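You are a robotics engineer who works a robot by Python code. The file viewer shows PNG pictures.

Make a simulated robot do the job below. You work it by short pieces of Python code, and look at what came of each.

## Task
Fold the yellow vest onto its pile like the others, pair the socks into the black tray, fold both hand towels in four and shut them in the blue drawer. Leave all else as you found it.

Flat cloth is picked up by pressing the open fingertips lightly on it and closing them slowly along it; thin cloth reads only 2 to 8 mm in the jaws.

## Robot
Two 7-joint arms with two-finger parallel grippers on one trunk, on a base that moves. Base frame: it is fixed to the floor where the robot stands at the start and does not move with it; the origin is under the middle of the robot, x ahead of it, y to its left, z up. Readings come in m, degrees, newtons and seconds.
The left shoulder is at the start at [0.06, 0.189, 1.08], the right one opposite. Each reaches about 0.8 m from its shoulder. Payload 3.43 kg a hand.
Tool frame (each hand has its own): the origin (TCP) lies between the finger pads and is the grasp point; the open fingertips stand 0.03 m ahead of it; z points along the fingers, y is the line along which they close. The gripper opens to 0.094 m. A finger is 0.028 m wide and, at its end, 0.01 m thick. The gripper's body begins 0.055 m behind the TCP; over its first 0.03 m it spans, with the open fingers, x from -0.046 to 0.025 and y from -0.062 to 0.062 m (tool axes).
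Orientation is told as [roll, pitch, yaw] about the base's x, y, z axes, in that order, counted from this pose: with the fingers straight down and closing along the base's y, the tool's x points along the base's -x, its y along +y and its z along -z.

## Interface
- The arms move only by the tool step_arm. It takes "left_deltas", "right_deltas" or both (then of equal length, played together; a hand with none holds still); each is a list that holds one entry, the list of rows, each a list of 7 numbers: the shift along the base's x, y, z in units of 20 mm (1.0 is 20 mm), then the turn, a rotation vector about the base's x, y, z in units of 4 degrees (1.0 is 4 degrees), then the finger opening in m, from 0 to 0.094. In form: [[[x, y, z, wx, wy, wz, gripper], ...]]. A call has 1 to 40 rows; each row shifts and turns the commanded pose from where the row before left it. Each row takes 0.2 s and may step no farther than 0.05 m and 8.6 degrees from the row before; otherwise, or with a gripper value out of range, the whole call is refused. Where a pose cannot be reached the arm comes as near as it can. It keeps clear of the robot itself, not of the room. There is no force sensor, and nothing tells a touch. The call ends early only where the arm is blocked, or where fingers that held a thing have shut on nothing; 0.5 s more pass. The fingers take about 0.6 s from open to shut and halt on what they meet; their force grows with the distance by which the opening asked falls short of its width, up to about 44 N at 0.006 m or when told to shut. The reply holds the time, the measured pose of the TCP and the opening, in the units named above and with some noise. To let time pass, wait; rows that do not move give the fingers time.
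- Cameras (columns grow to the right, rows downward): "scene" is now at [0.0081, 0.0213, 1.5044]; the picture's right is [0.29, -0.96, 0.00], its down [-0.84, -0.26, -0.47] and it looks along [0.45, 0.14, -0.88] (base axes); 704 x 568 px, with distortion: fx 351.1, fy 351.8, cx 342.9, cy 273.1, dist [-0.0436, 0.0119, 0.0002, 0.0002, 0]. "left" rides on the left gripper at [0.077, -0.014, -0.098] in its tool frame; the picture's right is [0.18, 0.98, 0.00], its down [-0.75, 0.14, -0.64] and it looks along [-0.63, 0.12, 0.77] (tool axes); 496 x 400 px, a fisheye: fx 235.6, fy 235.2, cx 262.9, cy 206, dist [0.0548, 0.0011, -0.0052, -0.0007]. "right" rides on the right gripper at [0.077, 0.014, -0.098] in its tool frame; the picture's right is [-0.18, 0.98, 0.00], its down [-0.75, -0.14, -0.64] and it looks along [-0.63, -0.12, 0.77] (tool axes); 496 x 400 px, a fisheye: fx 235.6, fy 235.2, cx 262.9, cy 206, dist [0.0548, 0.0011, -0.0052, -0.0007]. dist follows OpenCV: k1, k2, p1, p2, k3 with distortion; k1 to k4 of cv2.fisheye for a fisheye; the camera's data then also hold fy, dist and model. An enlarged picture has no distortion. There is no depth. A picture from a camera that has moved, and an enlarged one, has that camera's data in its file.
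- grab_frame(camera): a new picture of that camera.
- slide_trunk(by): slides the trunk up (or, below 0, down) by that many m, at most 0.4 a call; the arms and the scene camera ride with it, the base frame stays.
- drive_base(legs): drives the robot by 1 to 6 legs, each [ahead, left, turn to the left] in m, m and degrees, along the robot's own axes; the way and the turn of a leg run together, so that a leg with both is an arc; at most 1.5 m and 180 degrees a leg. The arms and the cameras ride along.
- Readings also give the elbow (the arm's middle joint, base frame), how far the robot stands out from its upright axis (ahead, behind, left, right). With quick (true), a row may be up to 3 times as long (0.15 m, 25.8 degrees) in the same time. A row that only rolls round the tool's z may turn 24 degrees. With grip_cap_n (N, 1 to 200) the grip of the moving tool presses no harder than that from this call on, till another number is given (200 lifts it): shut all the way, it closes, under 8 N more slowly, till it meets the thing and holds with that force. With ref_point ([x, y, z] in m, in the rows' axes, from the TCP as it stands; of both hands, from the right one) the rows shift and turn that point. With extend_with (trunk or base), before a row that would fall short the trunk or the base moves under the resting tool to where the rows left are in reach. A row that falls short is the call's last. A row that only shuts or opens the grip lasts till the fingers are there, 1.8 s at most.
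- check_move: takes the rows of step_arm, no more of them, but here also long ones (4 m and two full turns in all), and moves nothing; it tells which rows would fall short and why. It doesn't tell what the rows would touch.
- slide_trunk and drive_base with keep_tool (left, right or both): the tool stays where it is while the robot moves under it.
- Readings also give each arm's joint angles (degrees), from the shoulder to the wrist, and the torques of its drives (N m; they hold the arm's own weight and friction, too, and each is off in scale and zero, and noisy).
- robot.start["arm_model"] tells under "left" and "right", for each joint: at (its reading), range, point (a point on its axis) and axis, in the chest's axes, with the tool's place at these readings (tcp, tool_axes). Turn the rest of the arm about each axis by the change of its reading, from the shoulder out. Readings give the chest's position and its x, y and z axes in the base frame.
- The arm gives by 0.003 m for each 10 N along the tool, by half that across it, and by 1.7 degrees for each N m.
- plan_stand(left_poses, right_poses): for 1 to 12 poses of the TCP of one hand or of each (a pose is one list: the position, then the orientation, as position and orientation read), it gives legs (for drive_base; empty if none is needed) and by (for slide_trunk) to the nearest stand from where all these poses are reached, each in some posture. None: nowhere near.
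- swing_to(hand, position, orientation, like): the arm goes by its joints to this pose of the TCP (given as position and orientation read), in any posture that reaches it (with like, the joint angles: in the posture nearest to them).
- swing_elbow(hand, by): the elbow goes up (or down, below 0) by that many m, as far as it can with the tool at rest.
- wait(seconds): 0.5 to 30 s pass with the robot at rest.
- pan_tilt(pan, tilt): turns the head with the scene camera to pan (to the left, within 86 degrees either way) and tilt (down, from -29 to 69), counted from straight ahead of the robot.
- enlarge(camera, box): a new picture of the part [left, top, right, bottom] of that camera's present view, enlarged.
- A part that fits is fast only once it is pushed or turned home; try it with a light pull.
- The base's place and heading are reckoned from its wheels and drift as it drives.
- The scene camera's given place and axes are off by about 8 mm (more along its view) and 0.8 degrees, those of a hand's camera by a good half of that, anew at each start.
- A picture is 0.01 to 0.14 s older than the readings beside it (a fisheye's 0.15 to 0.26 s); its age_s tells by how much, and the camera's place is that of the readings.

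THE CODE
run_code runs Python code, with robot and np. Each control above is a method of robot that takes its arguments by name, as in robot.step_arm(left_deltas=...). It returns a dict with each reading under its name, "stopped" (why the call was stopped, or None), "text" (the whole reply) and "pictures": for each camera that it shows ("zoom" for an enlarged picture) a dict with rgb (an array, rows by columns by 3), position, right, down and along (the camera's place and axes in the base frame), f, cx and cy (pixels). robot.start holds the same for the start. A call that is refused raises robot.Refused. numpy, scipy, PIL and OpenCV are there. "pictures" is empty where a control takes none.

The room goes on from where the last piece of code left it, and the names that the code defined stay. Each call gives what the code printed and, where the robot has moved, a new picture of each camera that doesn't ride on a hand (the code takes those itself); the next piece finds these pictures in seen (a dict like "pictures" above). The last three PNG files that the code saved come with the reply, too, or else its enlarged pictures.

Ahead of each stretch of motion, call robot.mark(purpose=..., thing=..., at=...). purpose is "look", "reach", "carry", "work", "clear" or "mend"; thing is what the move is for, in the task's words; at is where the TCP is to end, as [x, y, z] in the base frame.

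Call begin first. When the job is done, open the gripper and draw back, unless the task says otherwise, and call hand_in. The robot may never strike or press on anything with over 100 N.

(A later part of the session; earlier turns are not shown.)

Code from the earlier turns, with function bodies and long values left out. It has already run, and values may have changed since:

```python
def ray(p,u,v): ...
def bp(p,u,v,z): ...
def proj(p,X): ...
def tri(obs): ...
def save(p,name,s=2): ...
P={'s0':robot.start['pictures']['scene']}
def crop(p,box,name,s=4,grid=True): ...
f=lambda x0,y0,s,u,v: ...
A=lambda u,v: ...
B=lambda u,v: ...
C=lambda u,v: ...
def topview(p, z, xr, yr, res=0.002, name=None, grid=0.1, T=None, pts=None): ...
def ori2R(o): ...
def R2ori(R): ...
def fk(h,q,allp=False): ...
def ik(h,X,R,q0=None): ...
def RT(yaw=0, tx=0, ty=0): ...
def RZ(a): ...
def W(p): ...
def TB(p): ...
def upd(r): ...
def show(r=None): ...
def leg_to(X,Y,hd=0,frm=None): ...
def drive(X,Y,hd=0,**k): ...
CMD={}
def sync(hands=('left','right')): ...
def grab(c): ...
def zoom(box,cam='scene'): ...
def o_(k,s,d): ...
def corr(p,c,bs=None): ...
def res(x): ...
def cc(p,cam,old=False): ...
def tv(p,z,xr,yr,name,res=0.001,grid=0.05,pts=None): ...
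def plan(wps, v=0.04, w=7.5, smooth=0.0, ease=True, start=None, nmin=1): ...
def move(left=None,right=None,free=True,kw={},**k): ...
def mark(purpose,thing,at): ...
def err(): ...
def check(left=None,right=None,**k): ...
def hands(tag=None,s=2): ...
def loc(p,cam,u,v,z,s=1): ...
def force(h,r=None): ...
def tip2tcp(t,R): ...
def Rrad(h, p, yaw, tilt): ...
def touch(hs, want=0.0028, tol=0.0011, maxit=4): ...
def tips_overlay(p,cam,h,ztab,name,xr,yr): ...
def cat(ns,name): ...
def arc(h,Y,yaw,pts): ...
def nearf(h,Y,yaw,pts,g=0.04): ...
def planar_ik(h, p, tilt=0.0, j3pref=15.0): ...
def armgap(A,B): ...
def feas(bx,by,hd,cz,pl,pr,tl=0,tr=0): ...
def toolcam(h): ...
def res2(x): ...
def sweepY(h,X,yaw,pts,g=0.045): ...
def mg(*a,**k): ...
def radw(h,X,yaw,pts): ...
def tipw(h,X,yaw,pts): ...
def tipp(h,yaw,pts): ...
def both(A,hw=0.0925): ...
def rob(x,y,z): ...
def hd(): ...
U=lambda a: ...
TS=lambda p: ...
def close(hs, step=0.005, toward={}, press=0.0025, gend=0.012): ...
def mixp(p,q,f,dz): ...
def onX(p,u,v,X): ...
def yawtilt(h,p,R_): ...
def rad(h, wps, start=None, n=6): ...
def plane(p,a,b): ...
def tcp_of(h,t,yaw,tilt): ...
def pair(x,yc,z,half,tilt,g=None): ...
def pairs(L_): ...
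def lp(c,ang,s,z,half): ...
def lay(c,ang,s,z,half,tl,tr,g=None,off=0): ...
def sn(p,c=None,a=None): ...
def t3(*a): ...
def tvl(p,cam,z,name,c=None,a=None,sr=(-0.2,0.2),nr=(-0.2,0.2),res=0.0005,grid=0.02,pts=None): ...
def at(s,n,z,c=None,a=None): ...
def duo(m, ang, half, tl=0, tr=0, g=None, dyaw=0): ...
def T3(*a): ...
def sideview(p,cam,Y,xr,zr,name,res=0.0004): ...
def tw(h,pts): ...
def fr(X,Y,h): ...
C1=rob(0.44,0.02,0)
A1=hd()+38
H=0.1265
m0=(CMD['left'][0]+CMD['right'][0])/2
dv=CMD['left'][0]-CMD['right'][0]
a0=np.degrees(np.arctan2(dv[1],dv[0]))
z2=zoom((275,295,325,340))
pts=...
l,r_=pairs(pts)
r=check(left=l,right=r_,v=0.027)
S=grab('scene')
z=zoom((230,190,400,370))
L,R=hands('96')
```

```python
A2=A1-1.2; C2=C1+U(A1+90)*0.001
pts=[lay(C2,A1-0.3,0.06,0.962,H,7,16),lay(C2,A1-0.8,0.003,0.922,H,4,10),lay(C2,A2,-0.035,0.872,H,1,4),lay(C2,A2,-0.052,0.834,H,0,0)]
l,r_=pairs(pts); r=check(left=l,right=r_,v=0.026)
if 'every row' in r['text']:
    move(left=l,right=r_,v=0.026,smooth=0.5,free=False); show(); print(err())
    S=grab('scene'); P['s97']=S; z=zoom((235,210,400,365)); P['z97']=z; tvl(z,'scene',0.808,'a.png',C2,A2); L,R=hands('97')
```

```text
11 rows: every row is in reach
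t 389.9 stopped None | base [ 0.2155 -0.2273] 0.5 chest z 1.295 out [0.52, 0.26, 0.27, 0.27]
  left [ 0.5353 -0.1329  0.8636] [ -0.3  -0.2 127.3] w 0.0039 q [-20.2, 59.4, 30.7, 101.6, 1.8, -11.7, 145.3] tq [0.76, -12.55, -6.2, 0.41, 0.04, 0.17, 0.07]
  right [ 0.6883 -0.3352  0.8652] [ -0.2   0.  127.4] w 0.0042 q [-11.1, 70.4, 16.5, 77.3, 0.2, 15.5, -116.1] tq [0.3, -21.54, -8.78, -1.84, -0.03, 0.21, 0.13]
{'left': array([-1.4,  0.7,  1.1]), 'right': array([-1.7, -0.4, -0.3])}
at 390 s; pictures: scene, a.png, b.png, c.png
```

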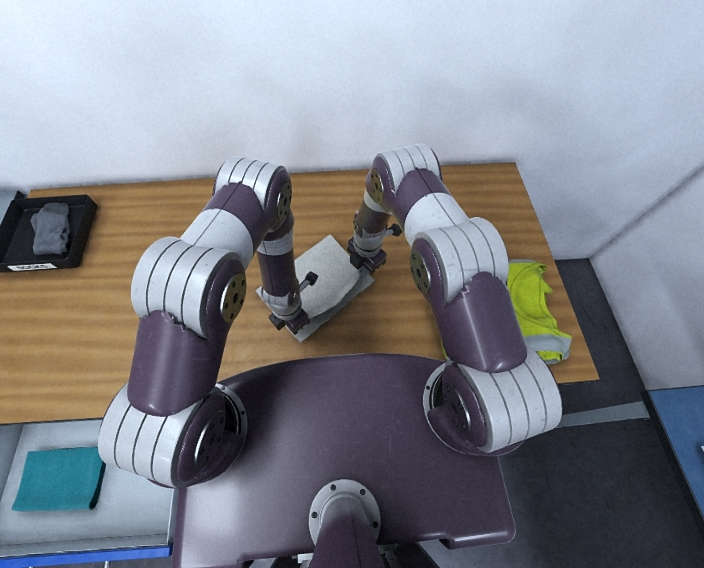

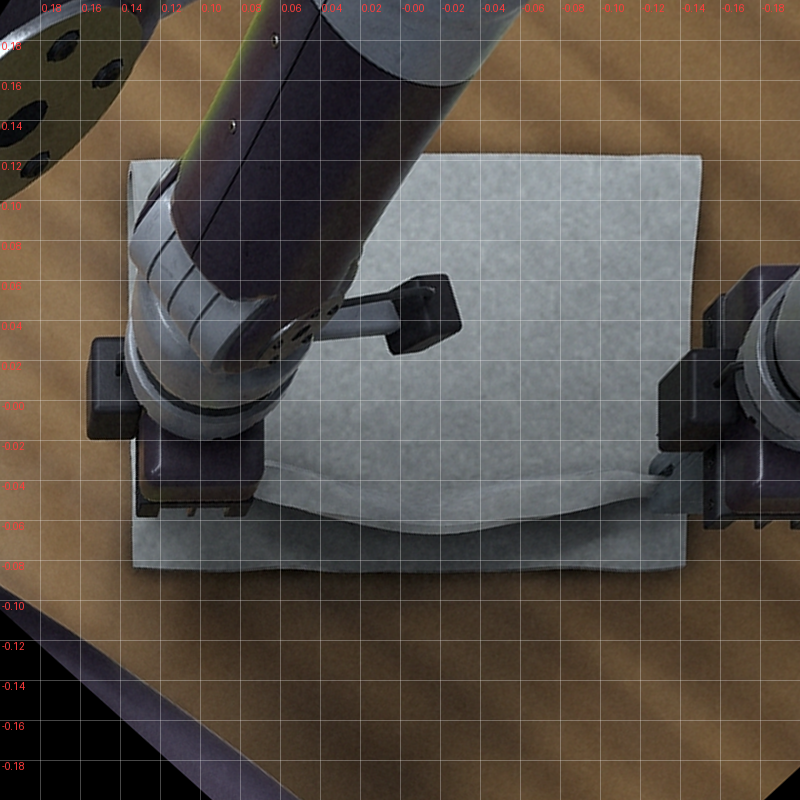

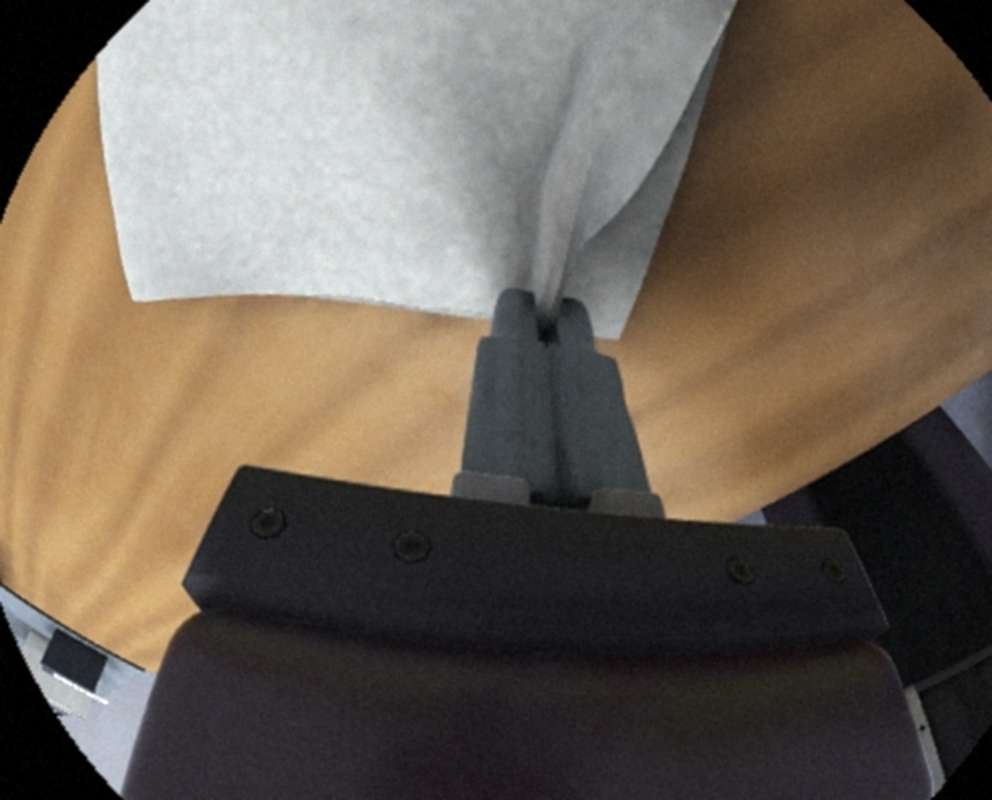

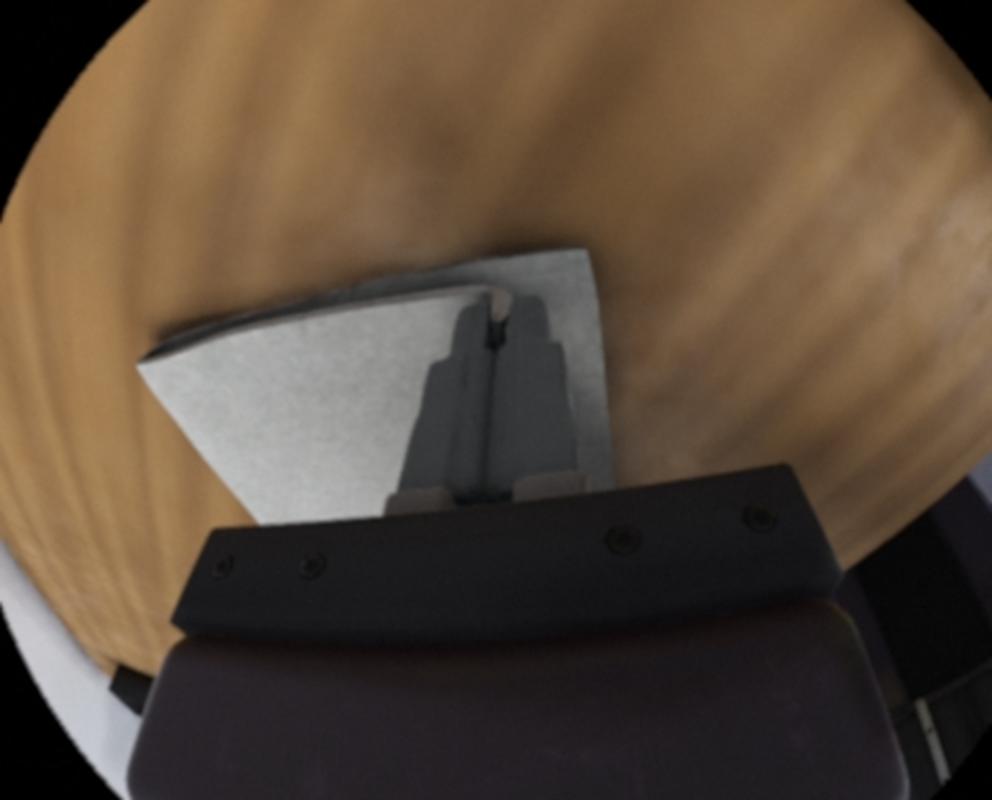

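```python
p1=lay(C2,A2,-0.051,0.819,H,0,0)
l,r_=pairs([p1]); move(left=l,right=r_,v=0.015,free=False)
mark('clear','white hand towel',at(-0.051,0,0.89))
move(left=[(None,None,0.03)],right=[(None,None,0.03)],free=False,nmin=3)
lw=rad('left',[(at(-0.054,H,0.885),A2+90,0,0.04),(at(0.035,0.105,0.90),A2+55,0,0.06),(at(0.09,0.045,0.90),A2+20,0,0.07),(at(0.093,-0.008,0.885),A2,0,0.07)])
rw=rad('right',[(at(-0.054,-H,0.885),A2+90,0,0.04),(at(-0.066,-0.10,0.90),A2+55,0,0.06),(at(-0.068,-0.055,0.90),A2+20,0,0.07),(at(-0.061,-0.015,0.885),A2,0,0.07)])
r=check(left=lw,right=rw,v=0.035)
if 'every row' in r['text']:
    mark('reach','white hand towel: midline',at(0.016,-0.012,0.885))
    move(left=lw,right=rw,v=0.035,smooth=0.5,free=False); show()
S=grab('scene'); P['s98']=S; z=zoom((235,210,400,365)); P['z98']=z; L=grab('left'); R=grab('right'); P['l98']=L; P['r98']=R
tvl(z,'scene',0.81,'a.png',C2,A2); tvl(L,'left',0.812,'b.png',C2,A2); tvl(R,'right',0.812,'c.png',C2,A2)
```

```text
15 rows: every row is in reach
t 396.2 stopped None | base [ 0.2155 -0.2273] 0.5 chest z 1.2985 out [0.57, 0.26, 0.27, 0.28]
  left [ 0.7323 -0.152   0.8864] [ 0.  -0.2 37.2] w 0.0687 q [-14.2, 76.9, 6.1, 70.6, -0.5, 26.1, 51.5] tq [0.45, -16.76, -9.29, -2.84, 0.11, 0.02, 0.09]
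  right [ 0.6131 -0.2508  0.8847] [-0.1  0.3 37.4] w 0.0693 q [-26.4, 59.3, 28.0, 83.6, -1.3, 9.2, -9.3] tq [0.36, -20.13, -7.83, -1.34, 0.05, 0.05, 0.18]
at 396 s; pictures: scene, a.png, b.png, c.png
```

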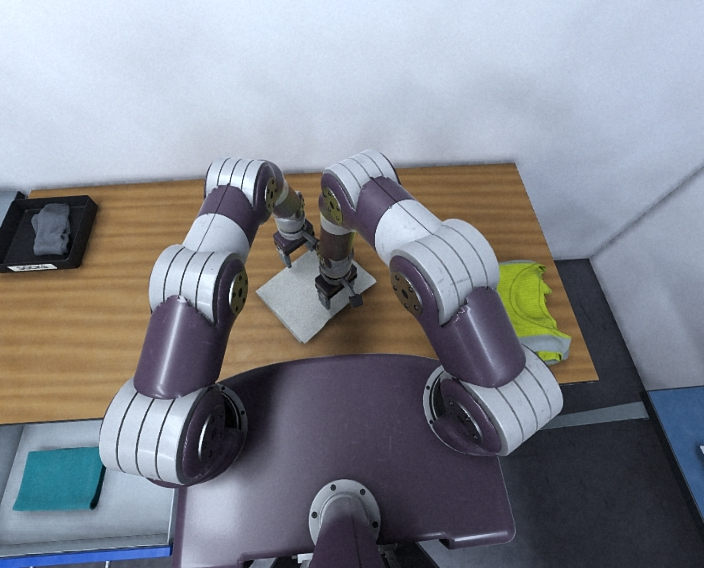

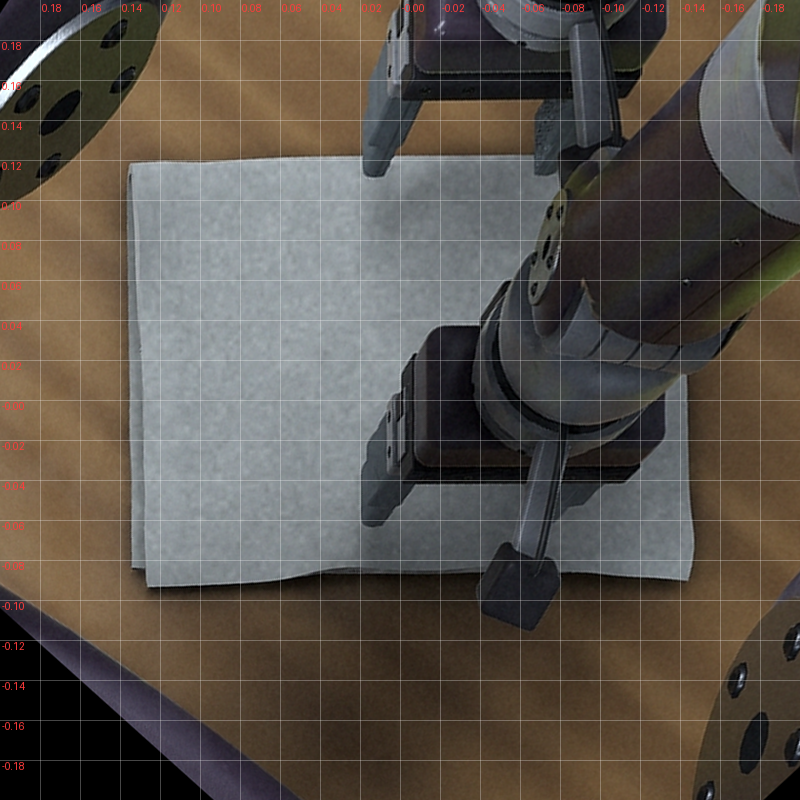

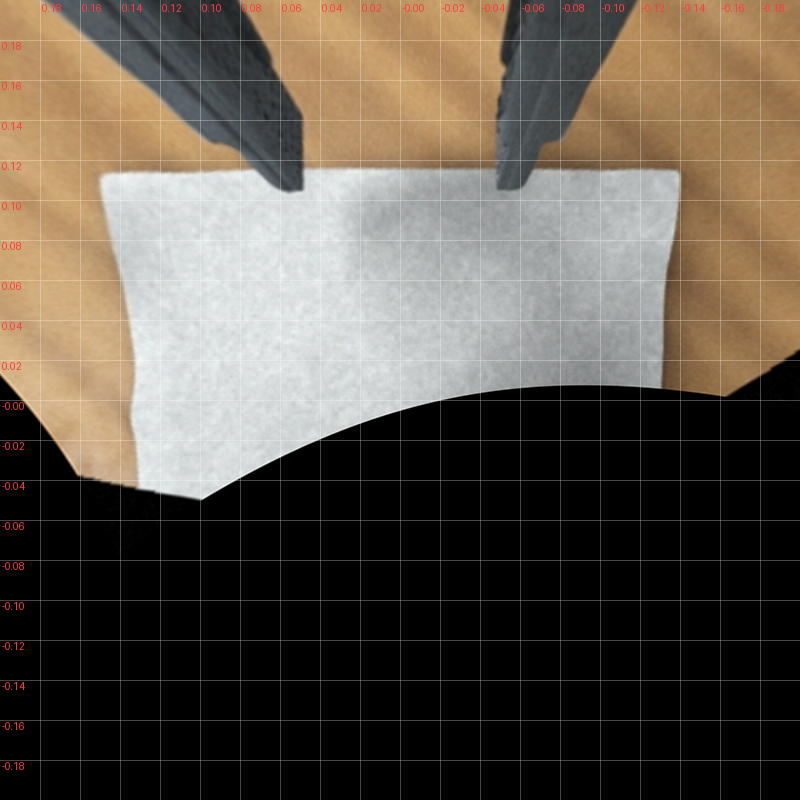

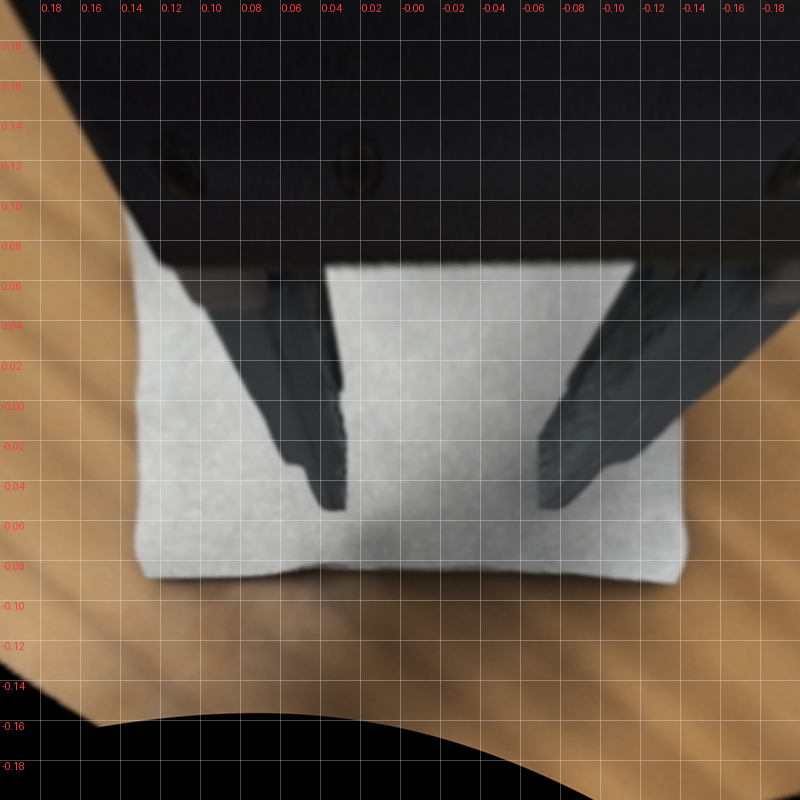

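```python
lw=rad('left',[(at(0.092,-0.010,0.85),A2,0,0.07),(at(0.092,-0.010,0.830),A2,0,0.07)])
rw=rad('right',[(at(-0.061,-0.016,0.852),A2,0,0.07),(at(-0.061,-0.016,0.8335),A2,0,0.07)])
r=check(left=lw,right=rw,v=0.018)
if 'every row' in r['text']:
    mark('reach','white hand towel: midline',at(0.016,-0.013,0.831))
    move(left=lw,right=rw,v=0.018,free=False)
    touch(['left','right'])
    close(['left','right'])
    show()
S=grab('scene'); P['s99']=S; z=zoom((235,210,400,365)); P['z99']=z; save(z,'a.png',1.5); L,R=hands('99')
```

```text
5 rows: every row is in reach
  give mm {'left': np.float64(3.1), 'right': np.float64(4.1)} z {'left': 0.8331, 'right': 0.8376}
stopped in row 10 (left hand): the held thing left the tool; the commanded pose is now the measured one {'left': 0.0198, 'right': 0.0198}
closed {'left': 0.0102, 'right': 0.0117} None {'left': array([ 0.3, -0.2,  1.7]), 'right': array([-0.1, -0.1,  1.6])}
t 404.3 stopped None | base [ 0.2156 -0.2273] 0.5 chest z 1.2985 out [0.57, 0.26, 0.27, 0.28]
  left [ 0.7342 -0.1548  0.8335] [-0.4  0.1 37.6] w 0.0102 q [-14.3, 87.8, 4.7, 59.9, 0.7, 27.2, 50.8] tq [0.68, -13.71, -7.72, -2.54, -0.06, -0.22, 0.07]
  right [ 0.6155 -0.2516  0.8378] [-0.4 -0.3 37.5] w 0.0117 q [-26.1, 68.5, 27.3, 76.0, -2.6, 7.8, -8.4] tq [-0.66, -15.15, -5.28, -0.44, 0.04, 0.44, 0.1]
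at 404 s; pictures: scene, a.png, b.png, c.png
```

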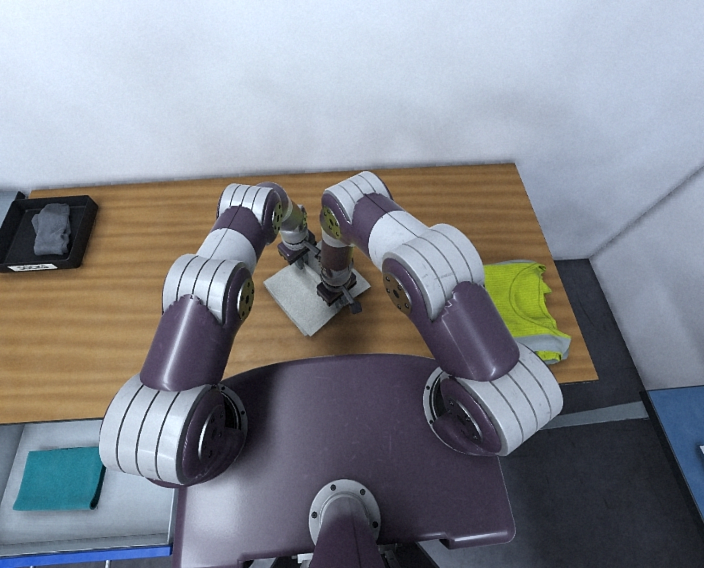

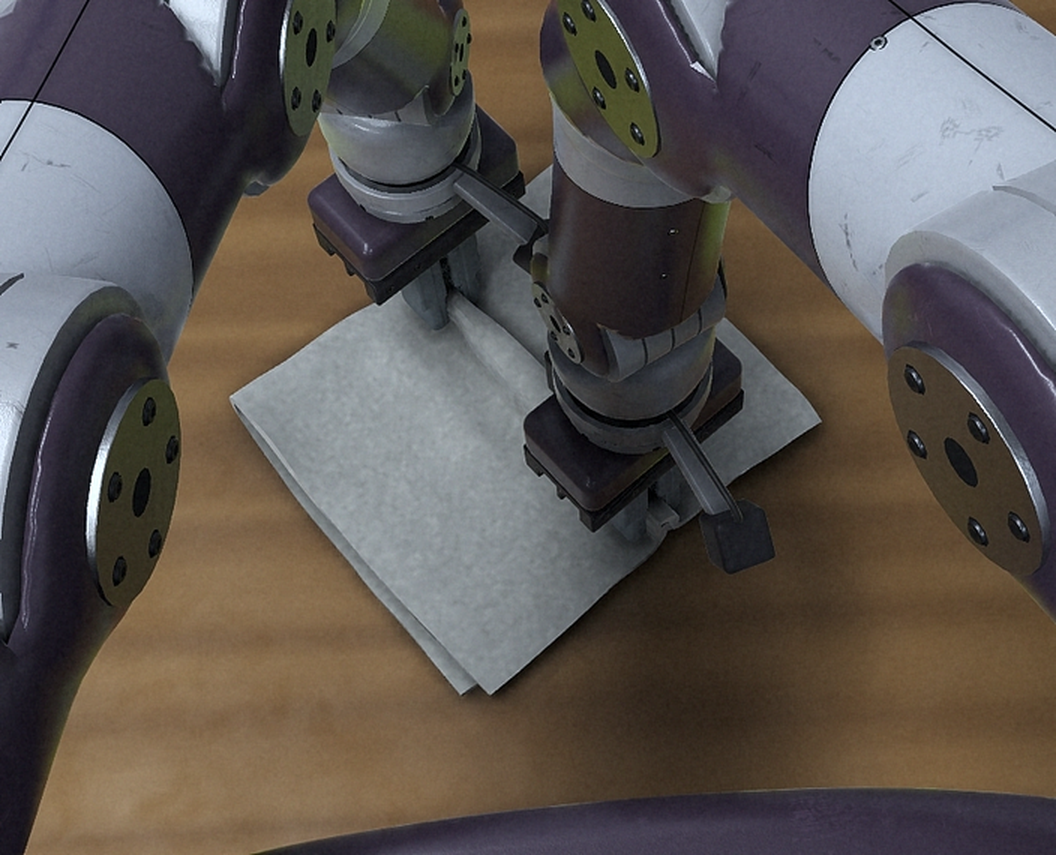

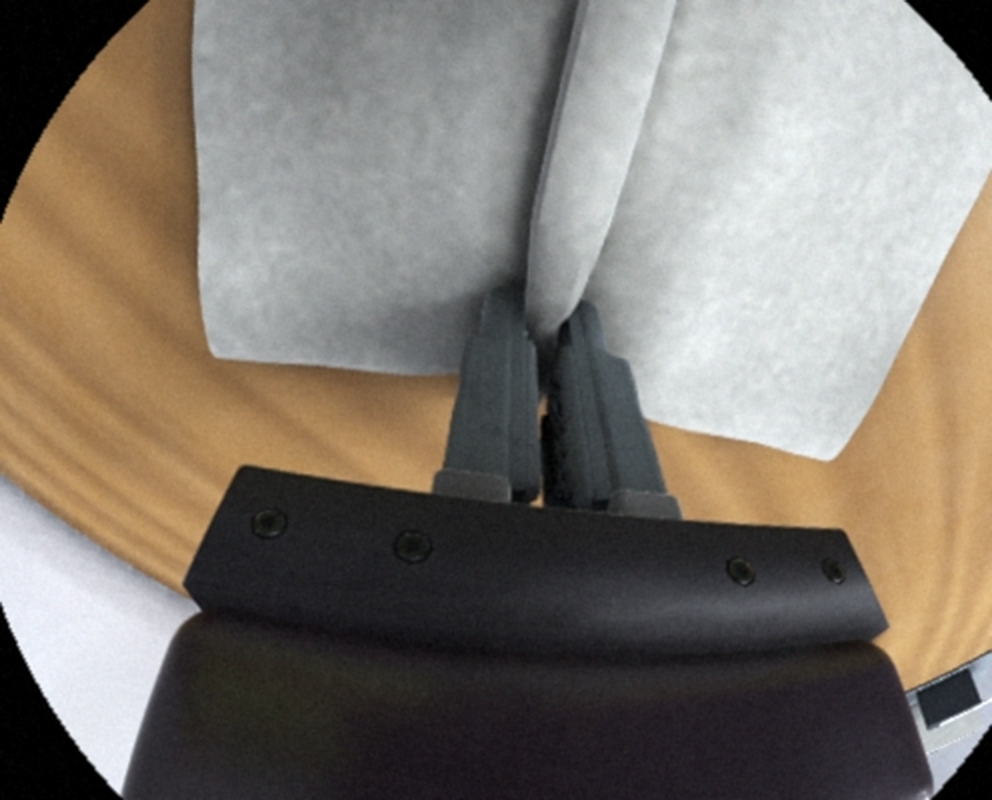

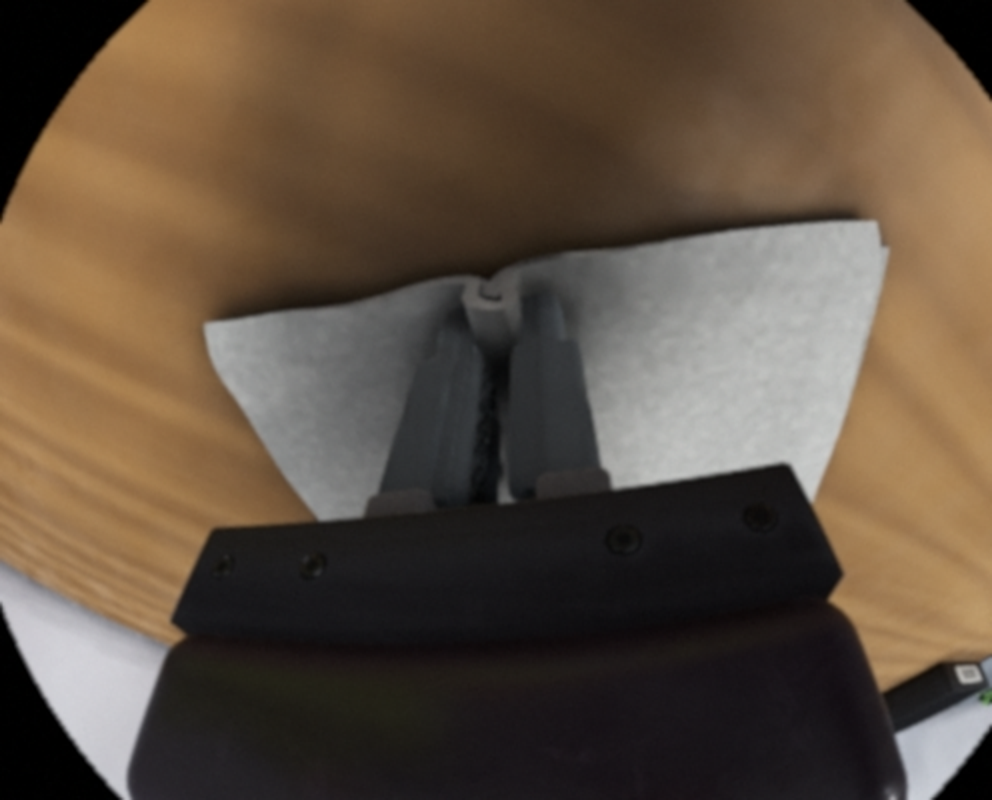

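```python
tvl(z,'scene',0.81,'a.png',C2,A2)
print('scene',[sn(loc(z,'scene',u,v,zz,1.5),C2,A2) for u,v,zz in ((230,398,0.815),(462,695,0.806),(491,694,0.81),(821,421,0.81))])
print('L',[sn(loc(L,'left',u,v,zz,2),C2,A2) for u,v,zz in ((212,355,0.818),(833,459,0.818))])
print('R',[sn(loc(R,'right',u,v,zz,2),C2,A2) for u,v,zz in ((204,324,0.812),(876,221,0.81),(889,246,0.806))])
for h in ('left','right'): print(h,sn(CMD[h][0],C2,A2))
zr=zoom((190,110,300,200),'right'); save(zr,'c.png',1.6)
```

```text
scene [array([0.1237, 0.1026, 0.815 ]), array([-0.0784,  0.1125,  0.806 ]), array([-0.0886,  0.1022,  0.81  ]), array([-0.0904, -0.1202,  0.81  ])]
L [array([ 0.1129, -0.1117,  0.818 ]), array([0.1164, 0.1141, 0.818 ])]
R [array([-0.0887, -0.1181,  0.812 ]), array([-0.0864,  0.1036,  0.81  ]), array([-0.076,  0.114,  0.806])]
left [ 0.0921 -0.0098  0.8318]
right [-0.0607 -0.0151  0.8362]
at 404 s; pictures: a.png, c.png
```

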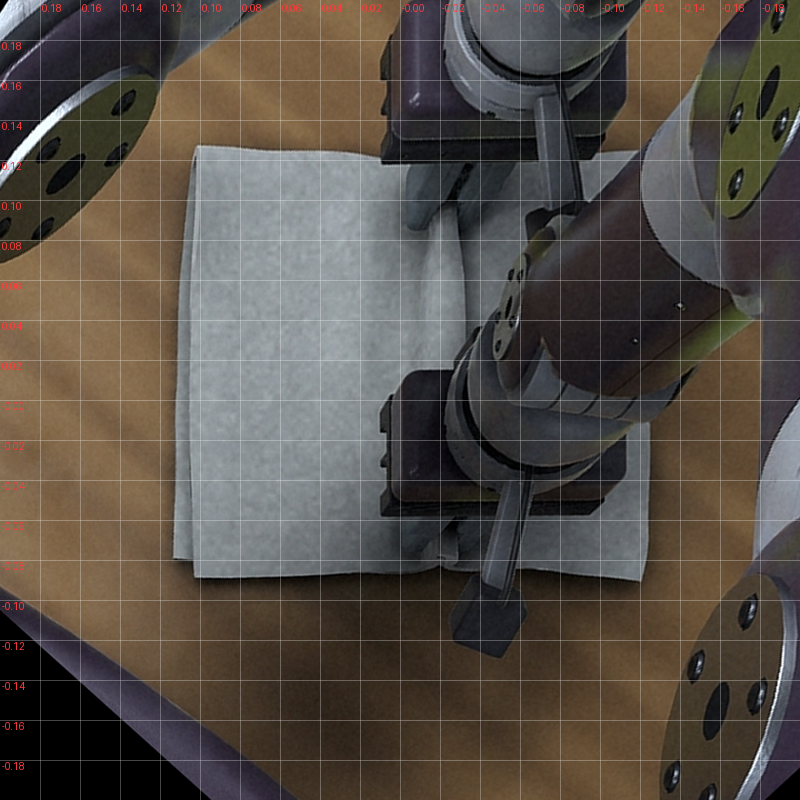

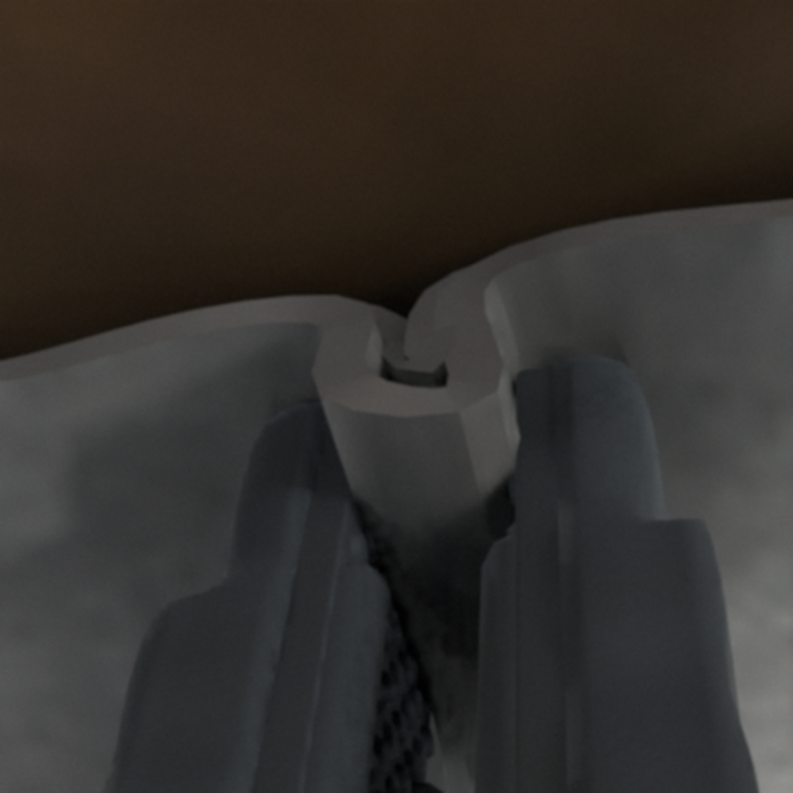

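```python
m0=(CMD['left'][0]+CMD['right'][0])/2; dv=CMD['left'][0]-CMD['right'][0]; hw=np.linalg.norm(dv[:2])/2; a0=np.degrees(np.arctan2(dv[1],dv[0])); dy=A2-a0; print(m0,hw,a0,dy)
half4=hw+0.001
e=rob(0.43,0,0)
pts=[duo([m0[0],m0[1],0.87],a0,hw,dyaw=dy),duo([m0[0],m0[1],0.955],a0+4,hw,dyaw=dy),duo([e[0],e[1],1.01],hd()+90,half4,dyaw=dy)]
l,r_=pairs(pts); r=check(left=l,right=r_,v=0.028,w=6)
if 'every row' in r['text']:
    mark('work','white hand towel: second fold',[e[0],e[1],1.04])
    move(left=l,right=r_,v=0.028,w=6,smooth=0.5,free=False); show()
S=grab('scene'); P['s100']=S; z=zoom((240,180,400,330)); P['z100']=z; save(z,'a.png',1.5); L,R=hands('100')
```

```text
[ 0.6747 -0.2031  0.834 ] 0.07643592087493944 39.29075948804859 -1.990759488048596
15 rows: every row is in reach
t 407.8 stopped None | base [ 0.2155 -0.2273] 0.5 chest z 1.2984 out [0.48, 0.26, 0.27, 0.27]
  left [ 0.6446 -0.1465  1.037 ] [-0.1 -0.2 88.4] w 0.009 q [-16.5, 40.4, 14.4, 104.0, -0.6, 21.0, 105.0] tq [0.8, -12.91, -9.19, -2.84, 0.15, 0.12, 0.19]
  right [ 0.6456 -0.3014  1.0403] [-0.  -0.4 88.3] w 0.0117 q [-17.1, 34.7, 24.5, 97.4, 0.9, 23.1, -71.6] tq [-0.31, -18.54, -8.83, -2.32, -0.06, 0.15, 0.13]
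at 409 s; pictures: scene, a.png, b.png, c.png
```

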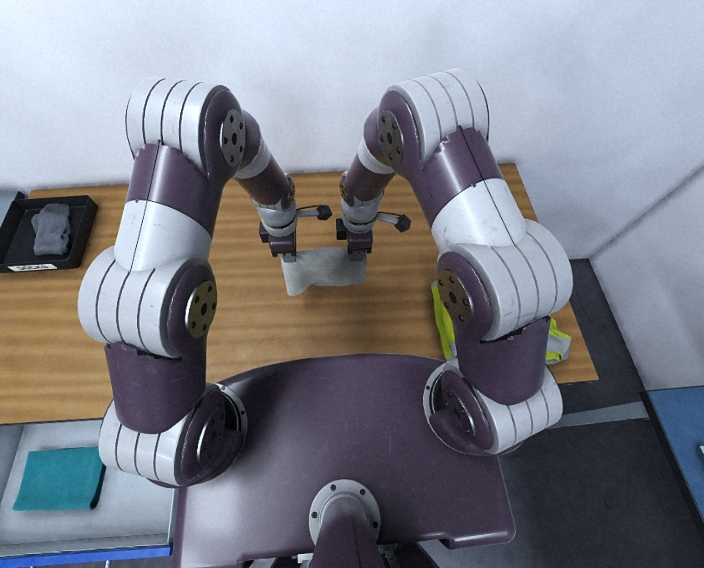

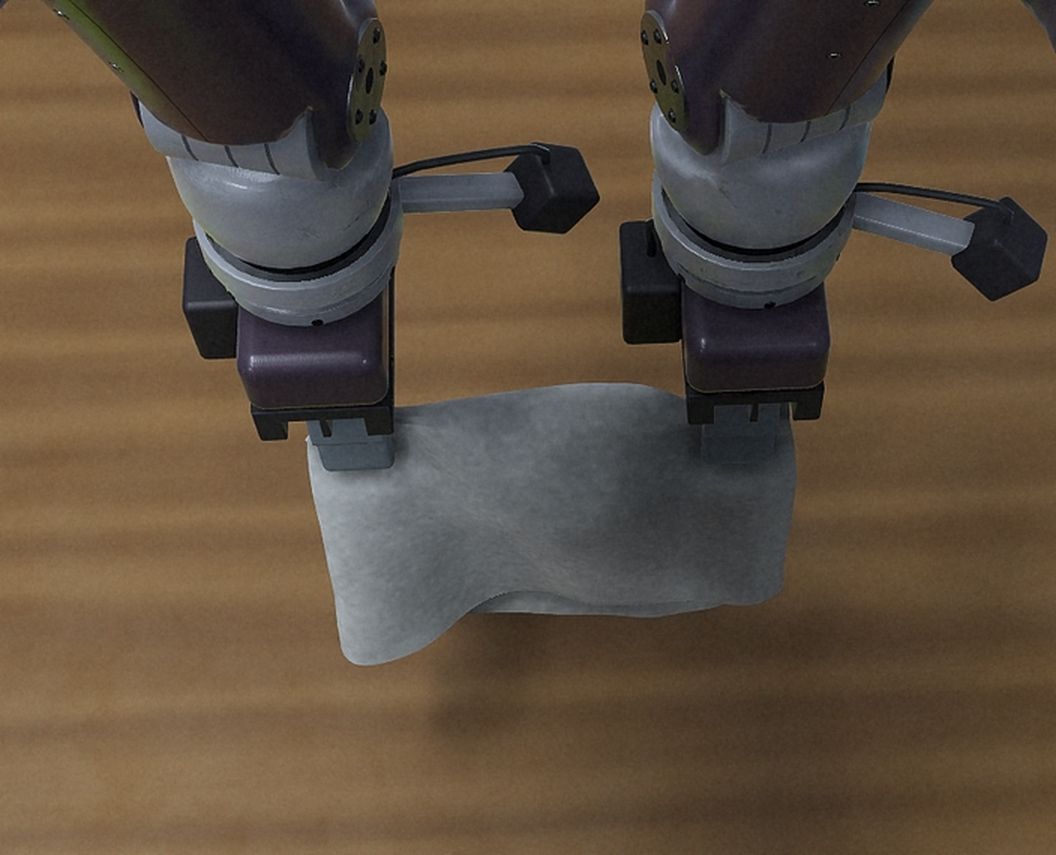

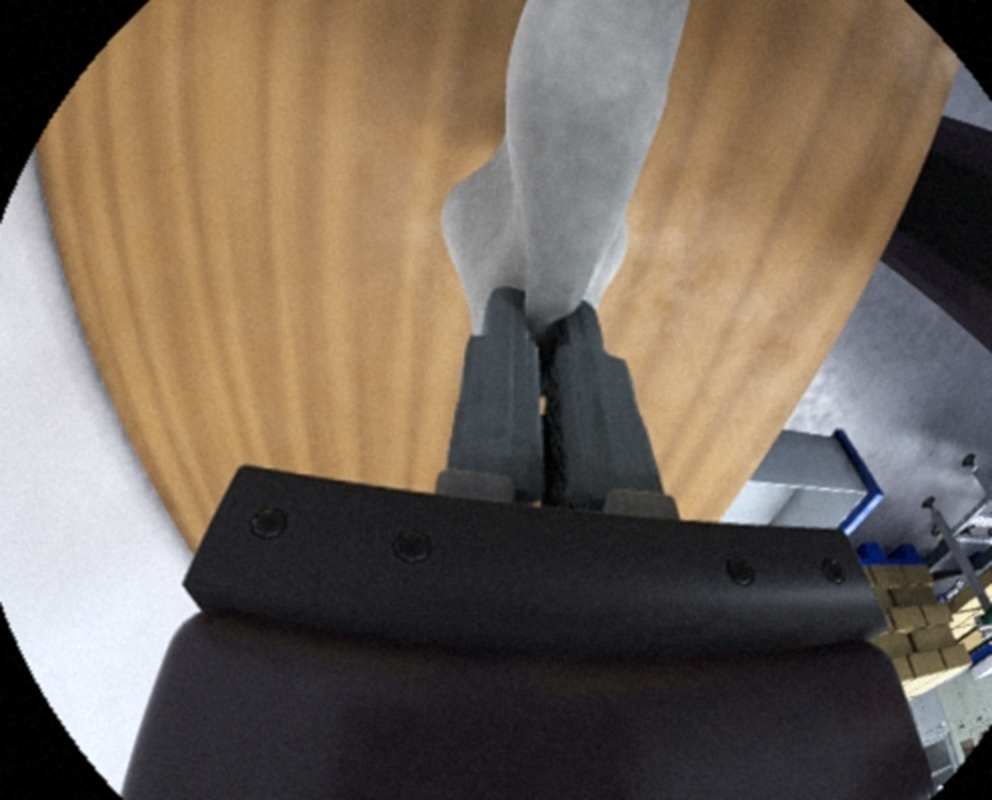

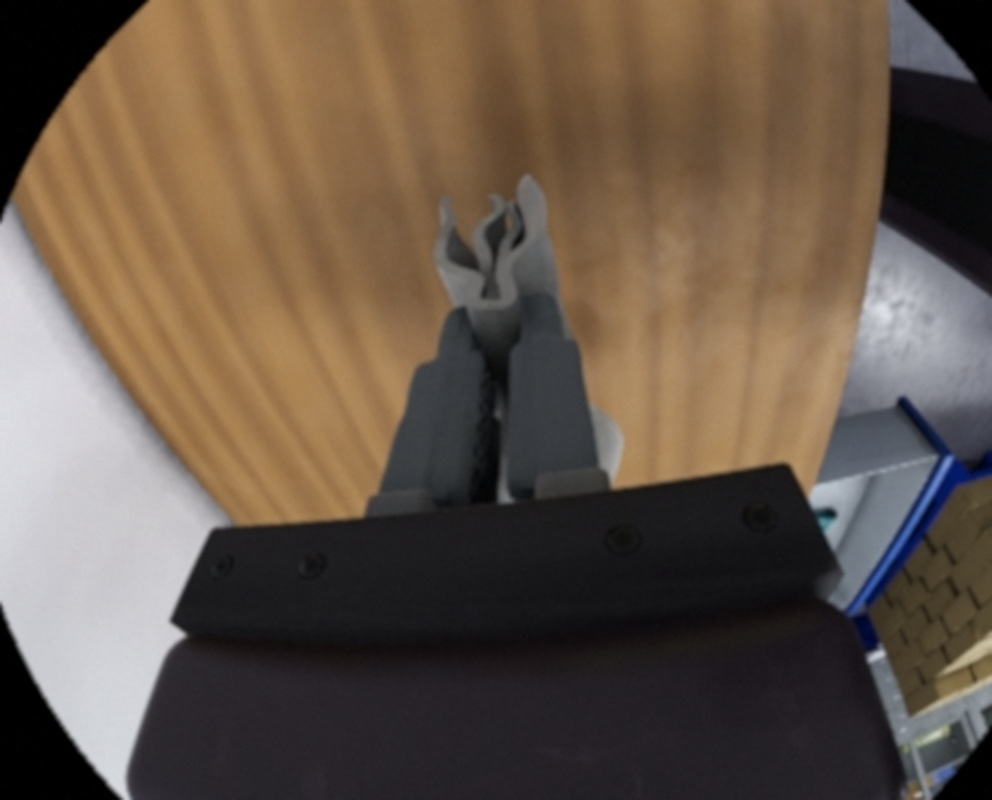

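```python
mark('carry','white hand towel to the blue drawer',[0.22,0.30,0.9])
r=drive(-0.205,0.355,0); print(r['stopped']); show()
S=grab('scene'); P['s101']=S; save(S,'a.png',2); L,R=hands('101')
```

```text
None
t 412.6 stopped None | base [-0.2079  0.3625] -0.3 chest z 1.2982 out [0.48, 0.26, 0.27, 0.27]
  left [0.2205 0.4397 1.0367] [ 0.  -0.2 88. ] w 0.009 q [-16.5, 40.4, 14.4, 103.9, -0.5, 21.1, 105.1] tq [0.3, -13.52, -8.6, -2.51, 0.06, 0.0, 0.22]
  right [0.2199 0.2845 1.0395] [ 0.  -0.5 87.7] w 0.0117 q [-17.1, 34.8, 24.5, 97.3, 0.9, 23.2, -71.6] tq [-0.41, -18.6, -8.49, -2.29, 0.09, 0.04, 0.08]
at 413 s; pictures: scene, a.png, b.png, c.png
```

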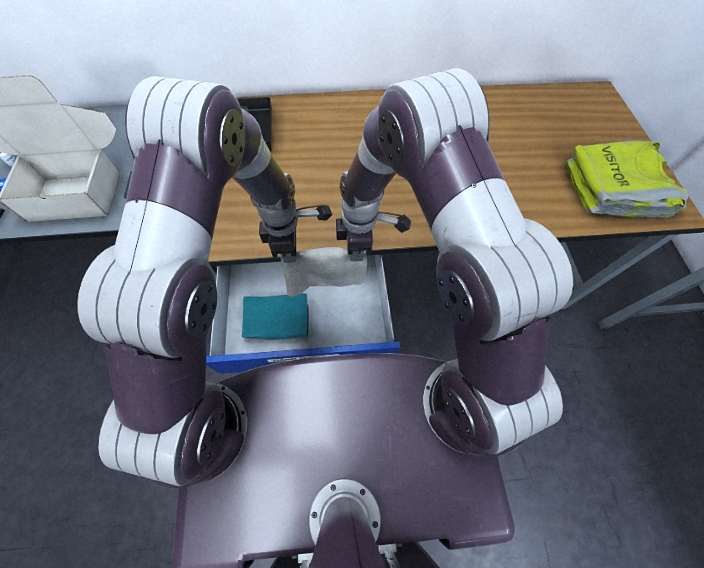

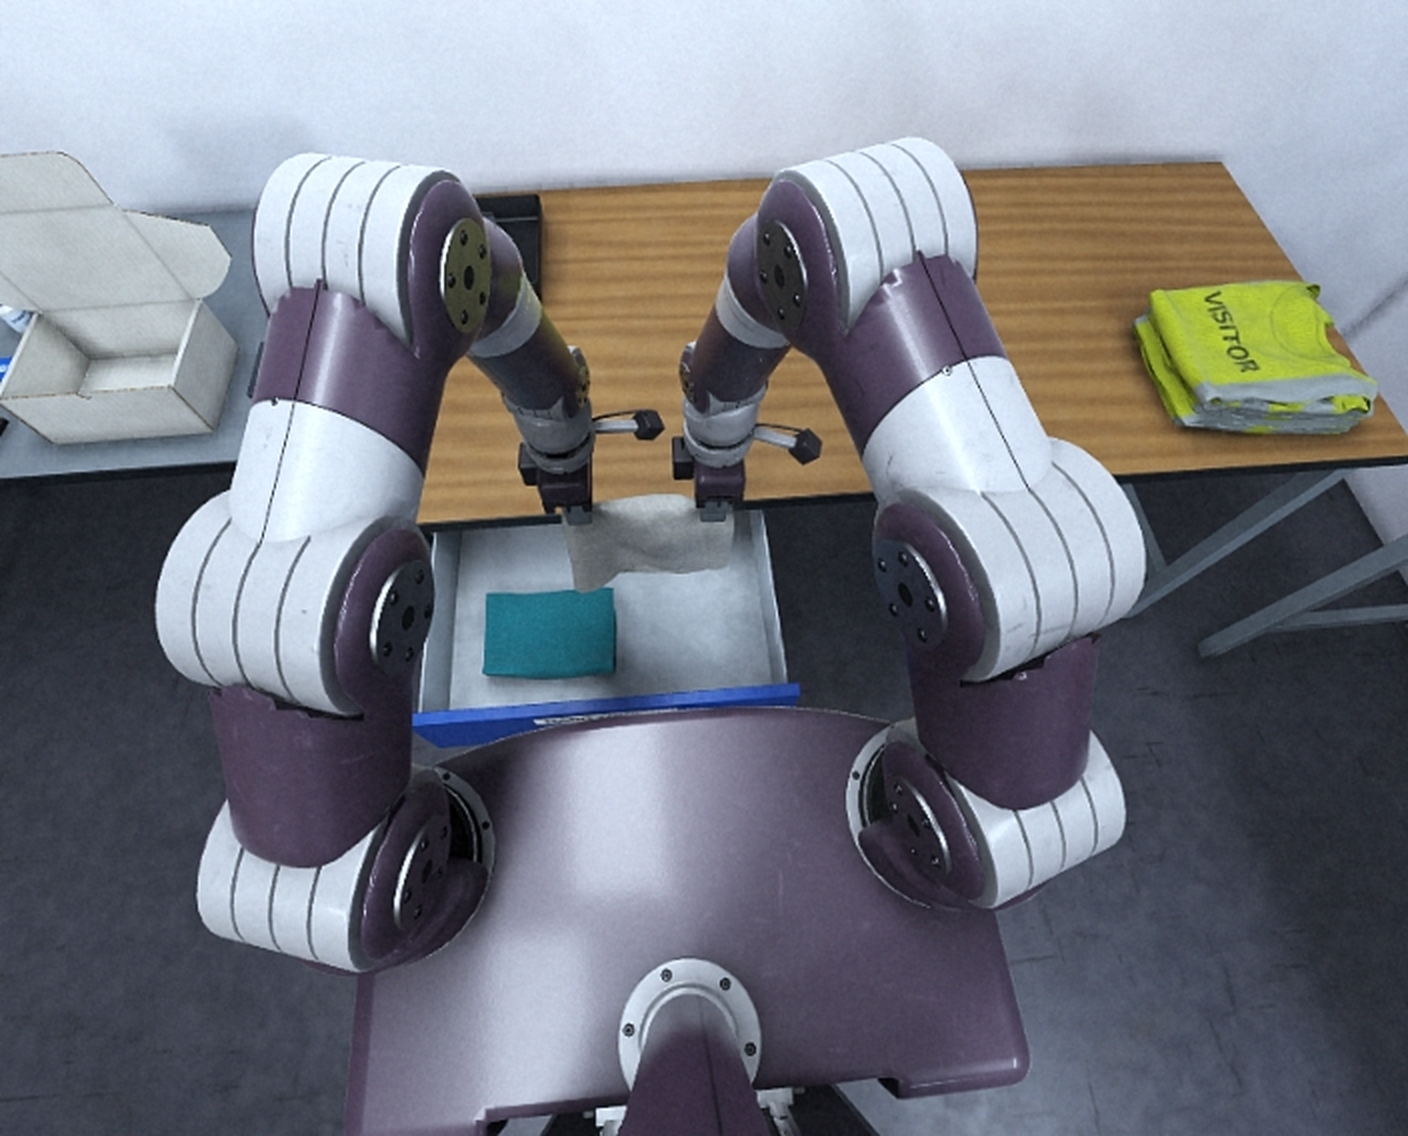

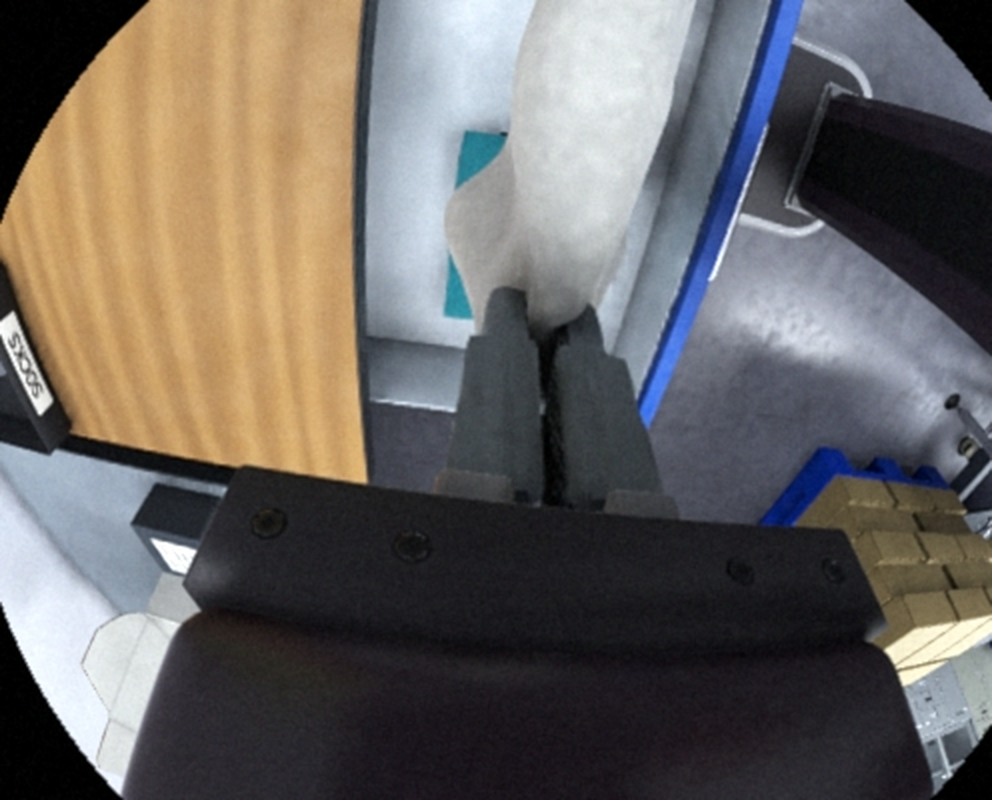

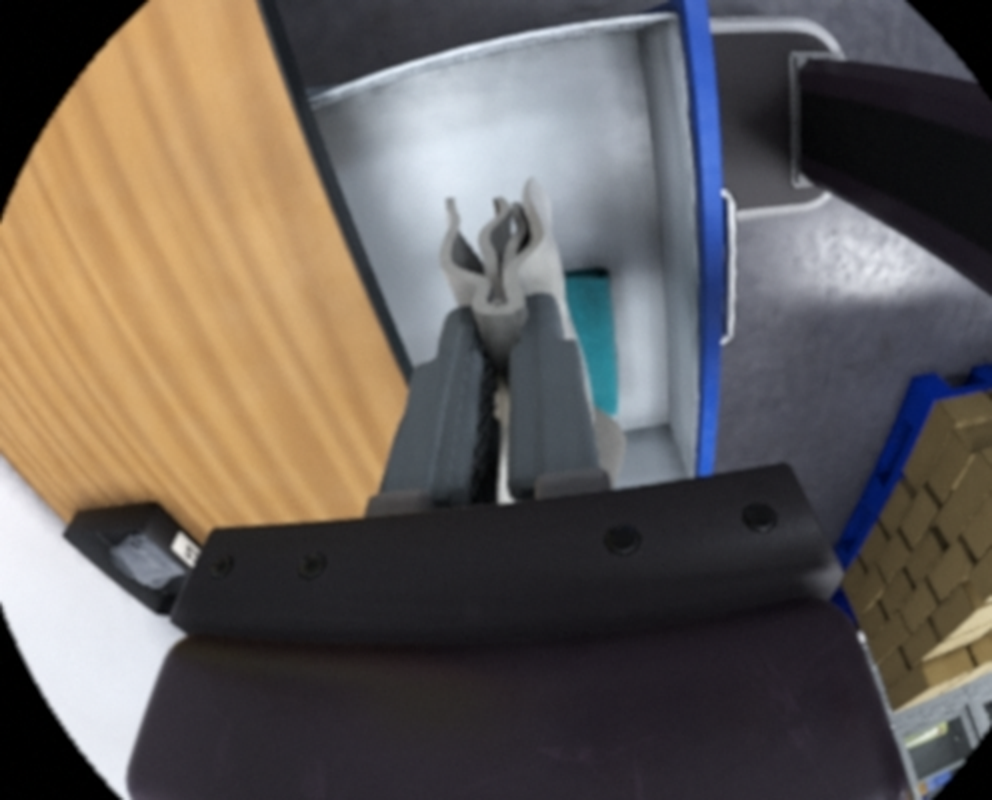

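```python
z=zoom((290,240,420,360)); P['z101']=z; save(z,'a.png',1.6)
zr=zoom((140,0,380,120),'right'); P['zr101']=zr; save(zr,'c.png',2)
for zz in (0.74,0.755):
    print(zz,'right wall top',loc(S,'scene',786,683,zz,2).round(3),loc(S,'scene',762,512,zz,2).round(3),' R',loc(R,'right',676,17,zz,2).round(3),loc(R,'right',312,100,zz,2).round(3))
print('floor R',loc(S,'scene',771,685,0.62,2).round(3),loc(S,'scene',748,515,0.62,2).round(3),' R',loc(R,'right',641,33,0.62,2).round(3))
print('panel',loc(S,'scene',798,684,0.76,2).round(3),loc(S,'scene',414,714,0.76,2).round(3))
print('table edge',loc(S,'scene',430,524,0.8,2).round(3),loc(S,'scene',800,498,0.8,2).round(3))
print('teal',[loc(S,'scene',u,v,0.64,2).round(3) for u,v in ((612,587),(615,670),(484,673))],loc(R,'right',607,270,0.635,2).round(3))
print('wall top FR',T3((S,'scene',786,684,2),(R,'right',676,17,2)))
```

```text
0.74 right wall top [0.083 0.182 0.74 ] [0.367 0.177 0.74 ]  R [0.076 0.186 0.74 ] [0.368 0.181 0.74 ]
0.755 right wall top [0.079 0.185 0.755] [0.358 0.179 0.755]  R [0.081 0.187 0.755] [0.361 0.182 0.755]
floor R [0.115 0.185 0.62 ] [0.431 0.18  0.62 ]  R [0.078 0.19  0.62 ]
panel [0.074 0.169 0.76 ] [0.08  0.704 0.76 ]
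table edge [0.357 0.689 0.8  ] [0.352 0.126 0.8  ]
teal [array([0.302, 0.431, 0.64 ]), array([0.157, 0.433, 0.64 ]), array([0.17 , 0.641, 0.64 ])] [0.154 0.438 0.635]
wall top FR (array([0.079, 0.186, 0.75 ]), array([0.001, 0.001]))
at 413 s; pictures: a.png, c.png
```

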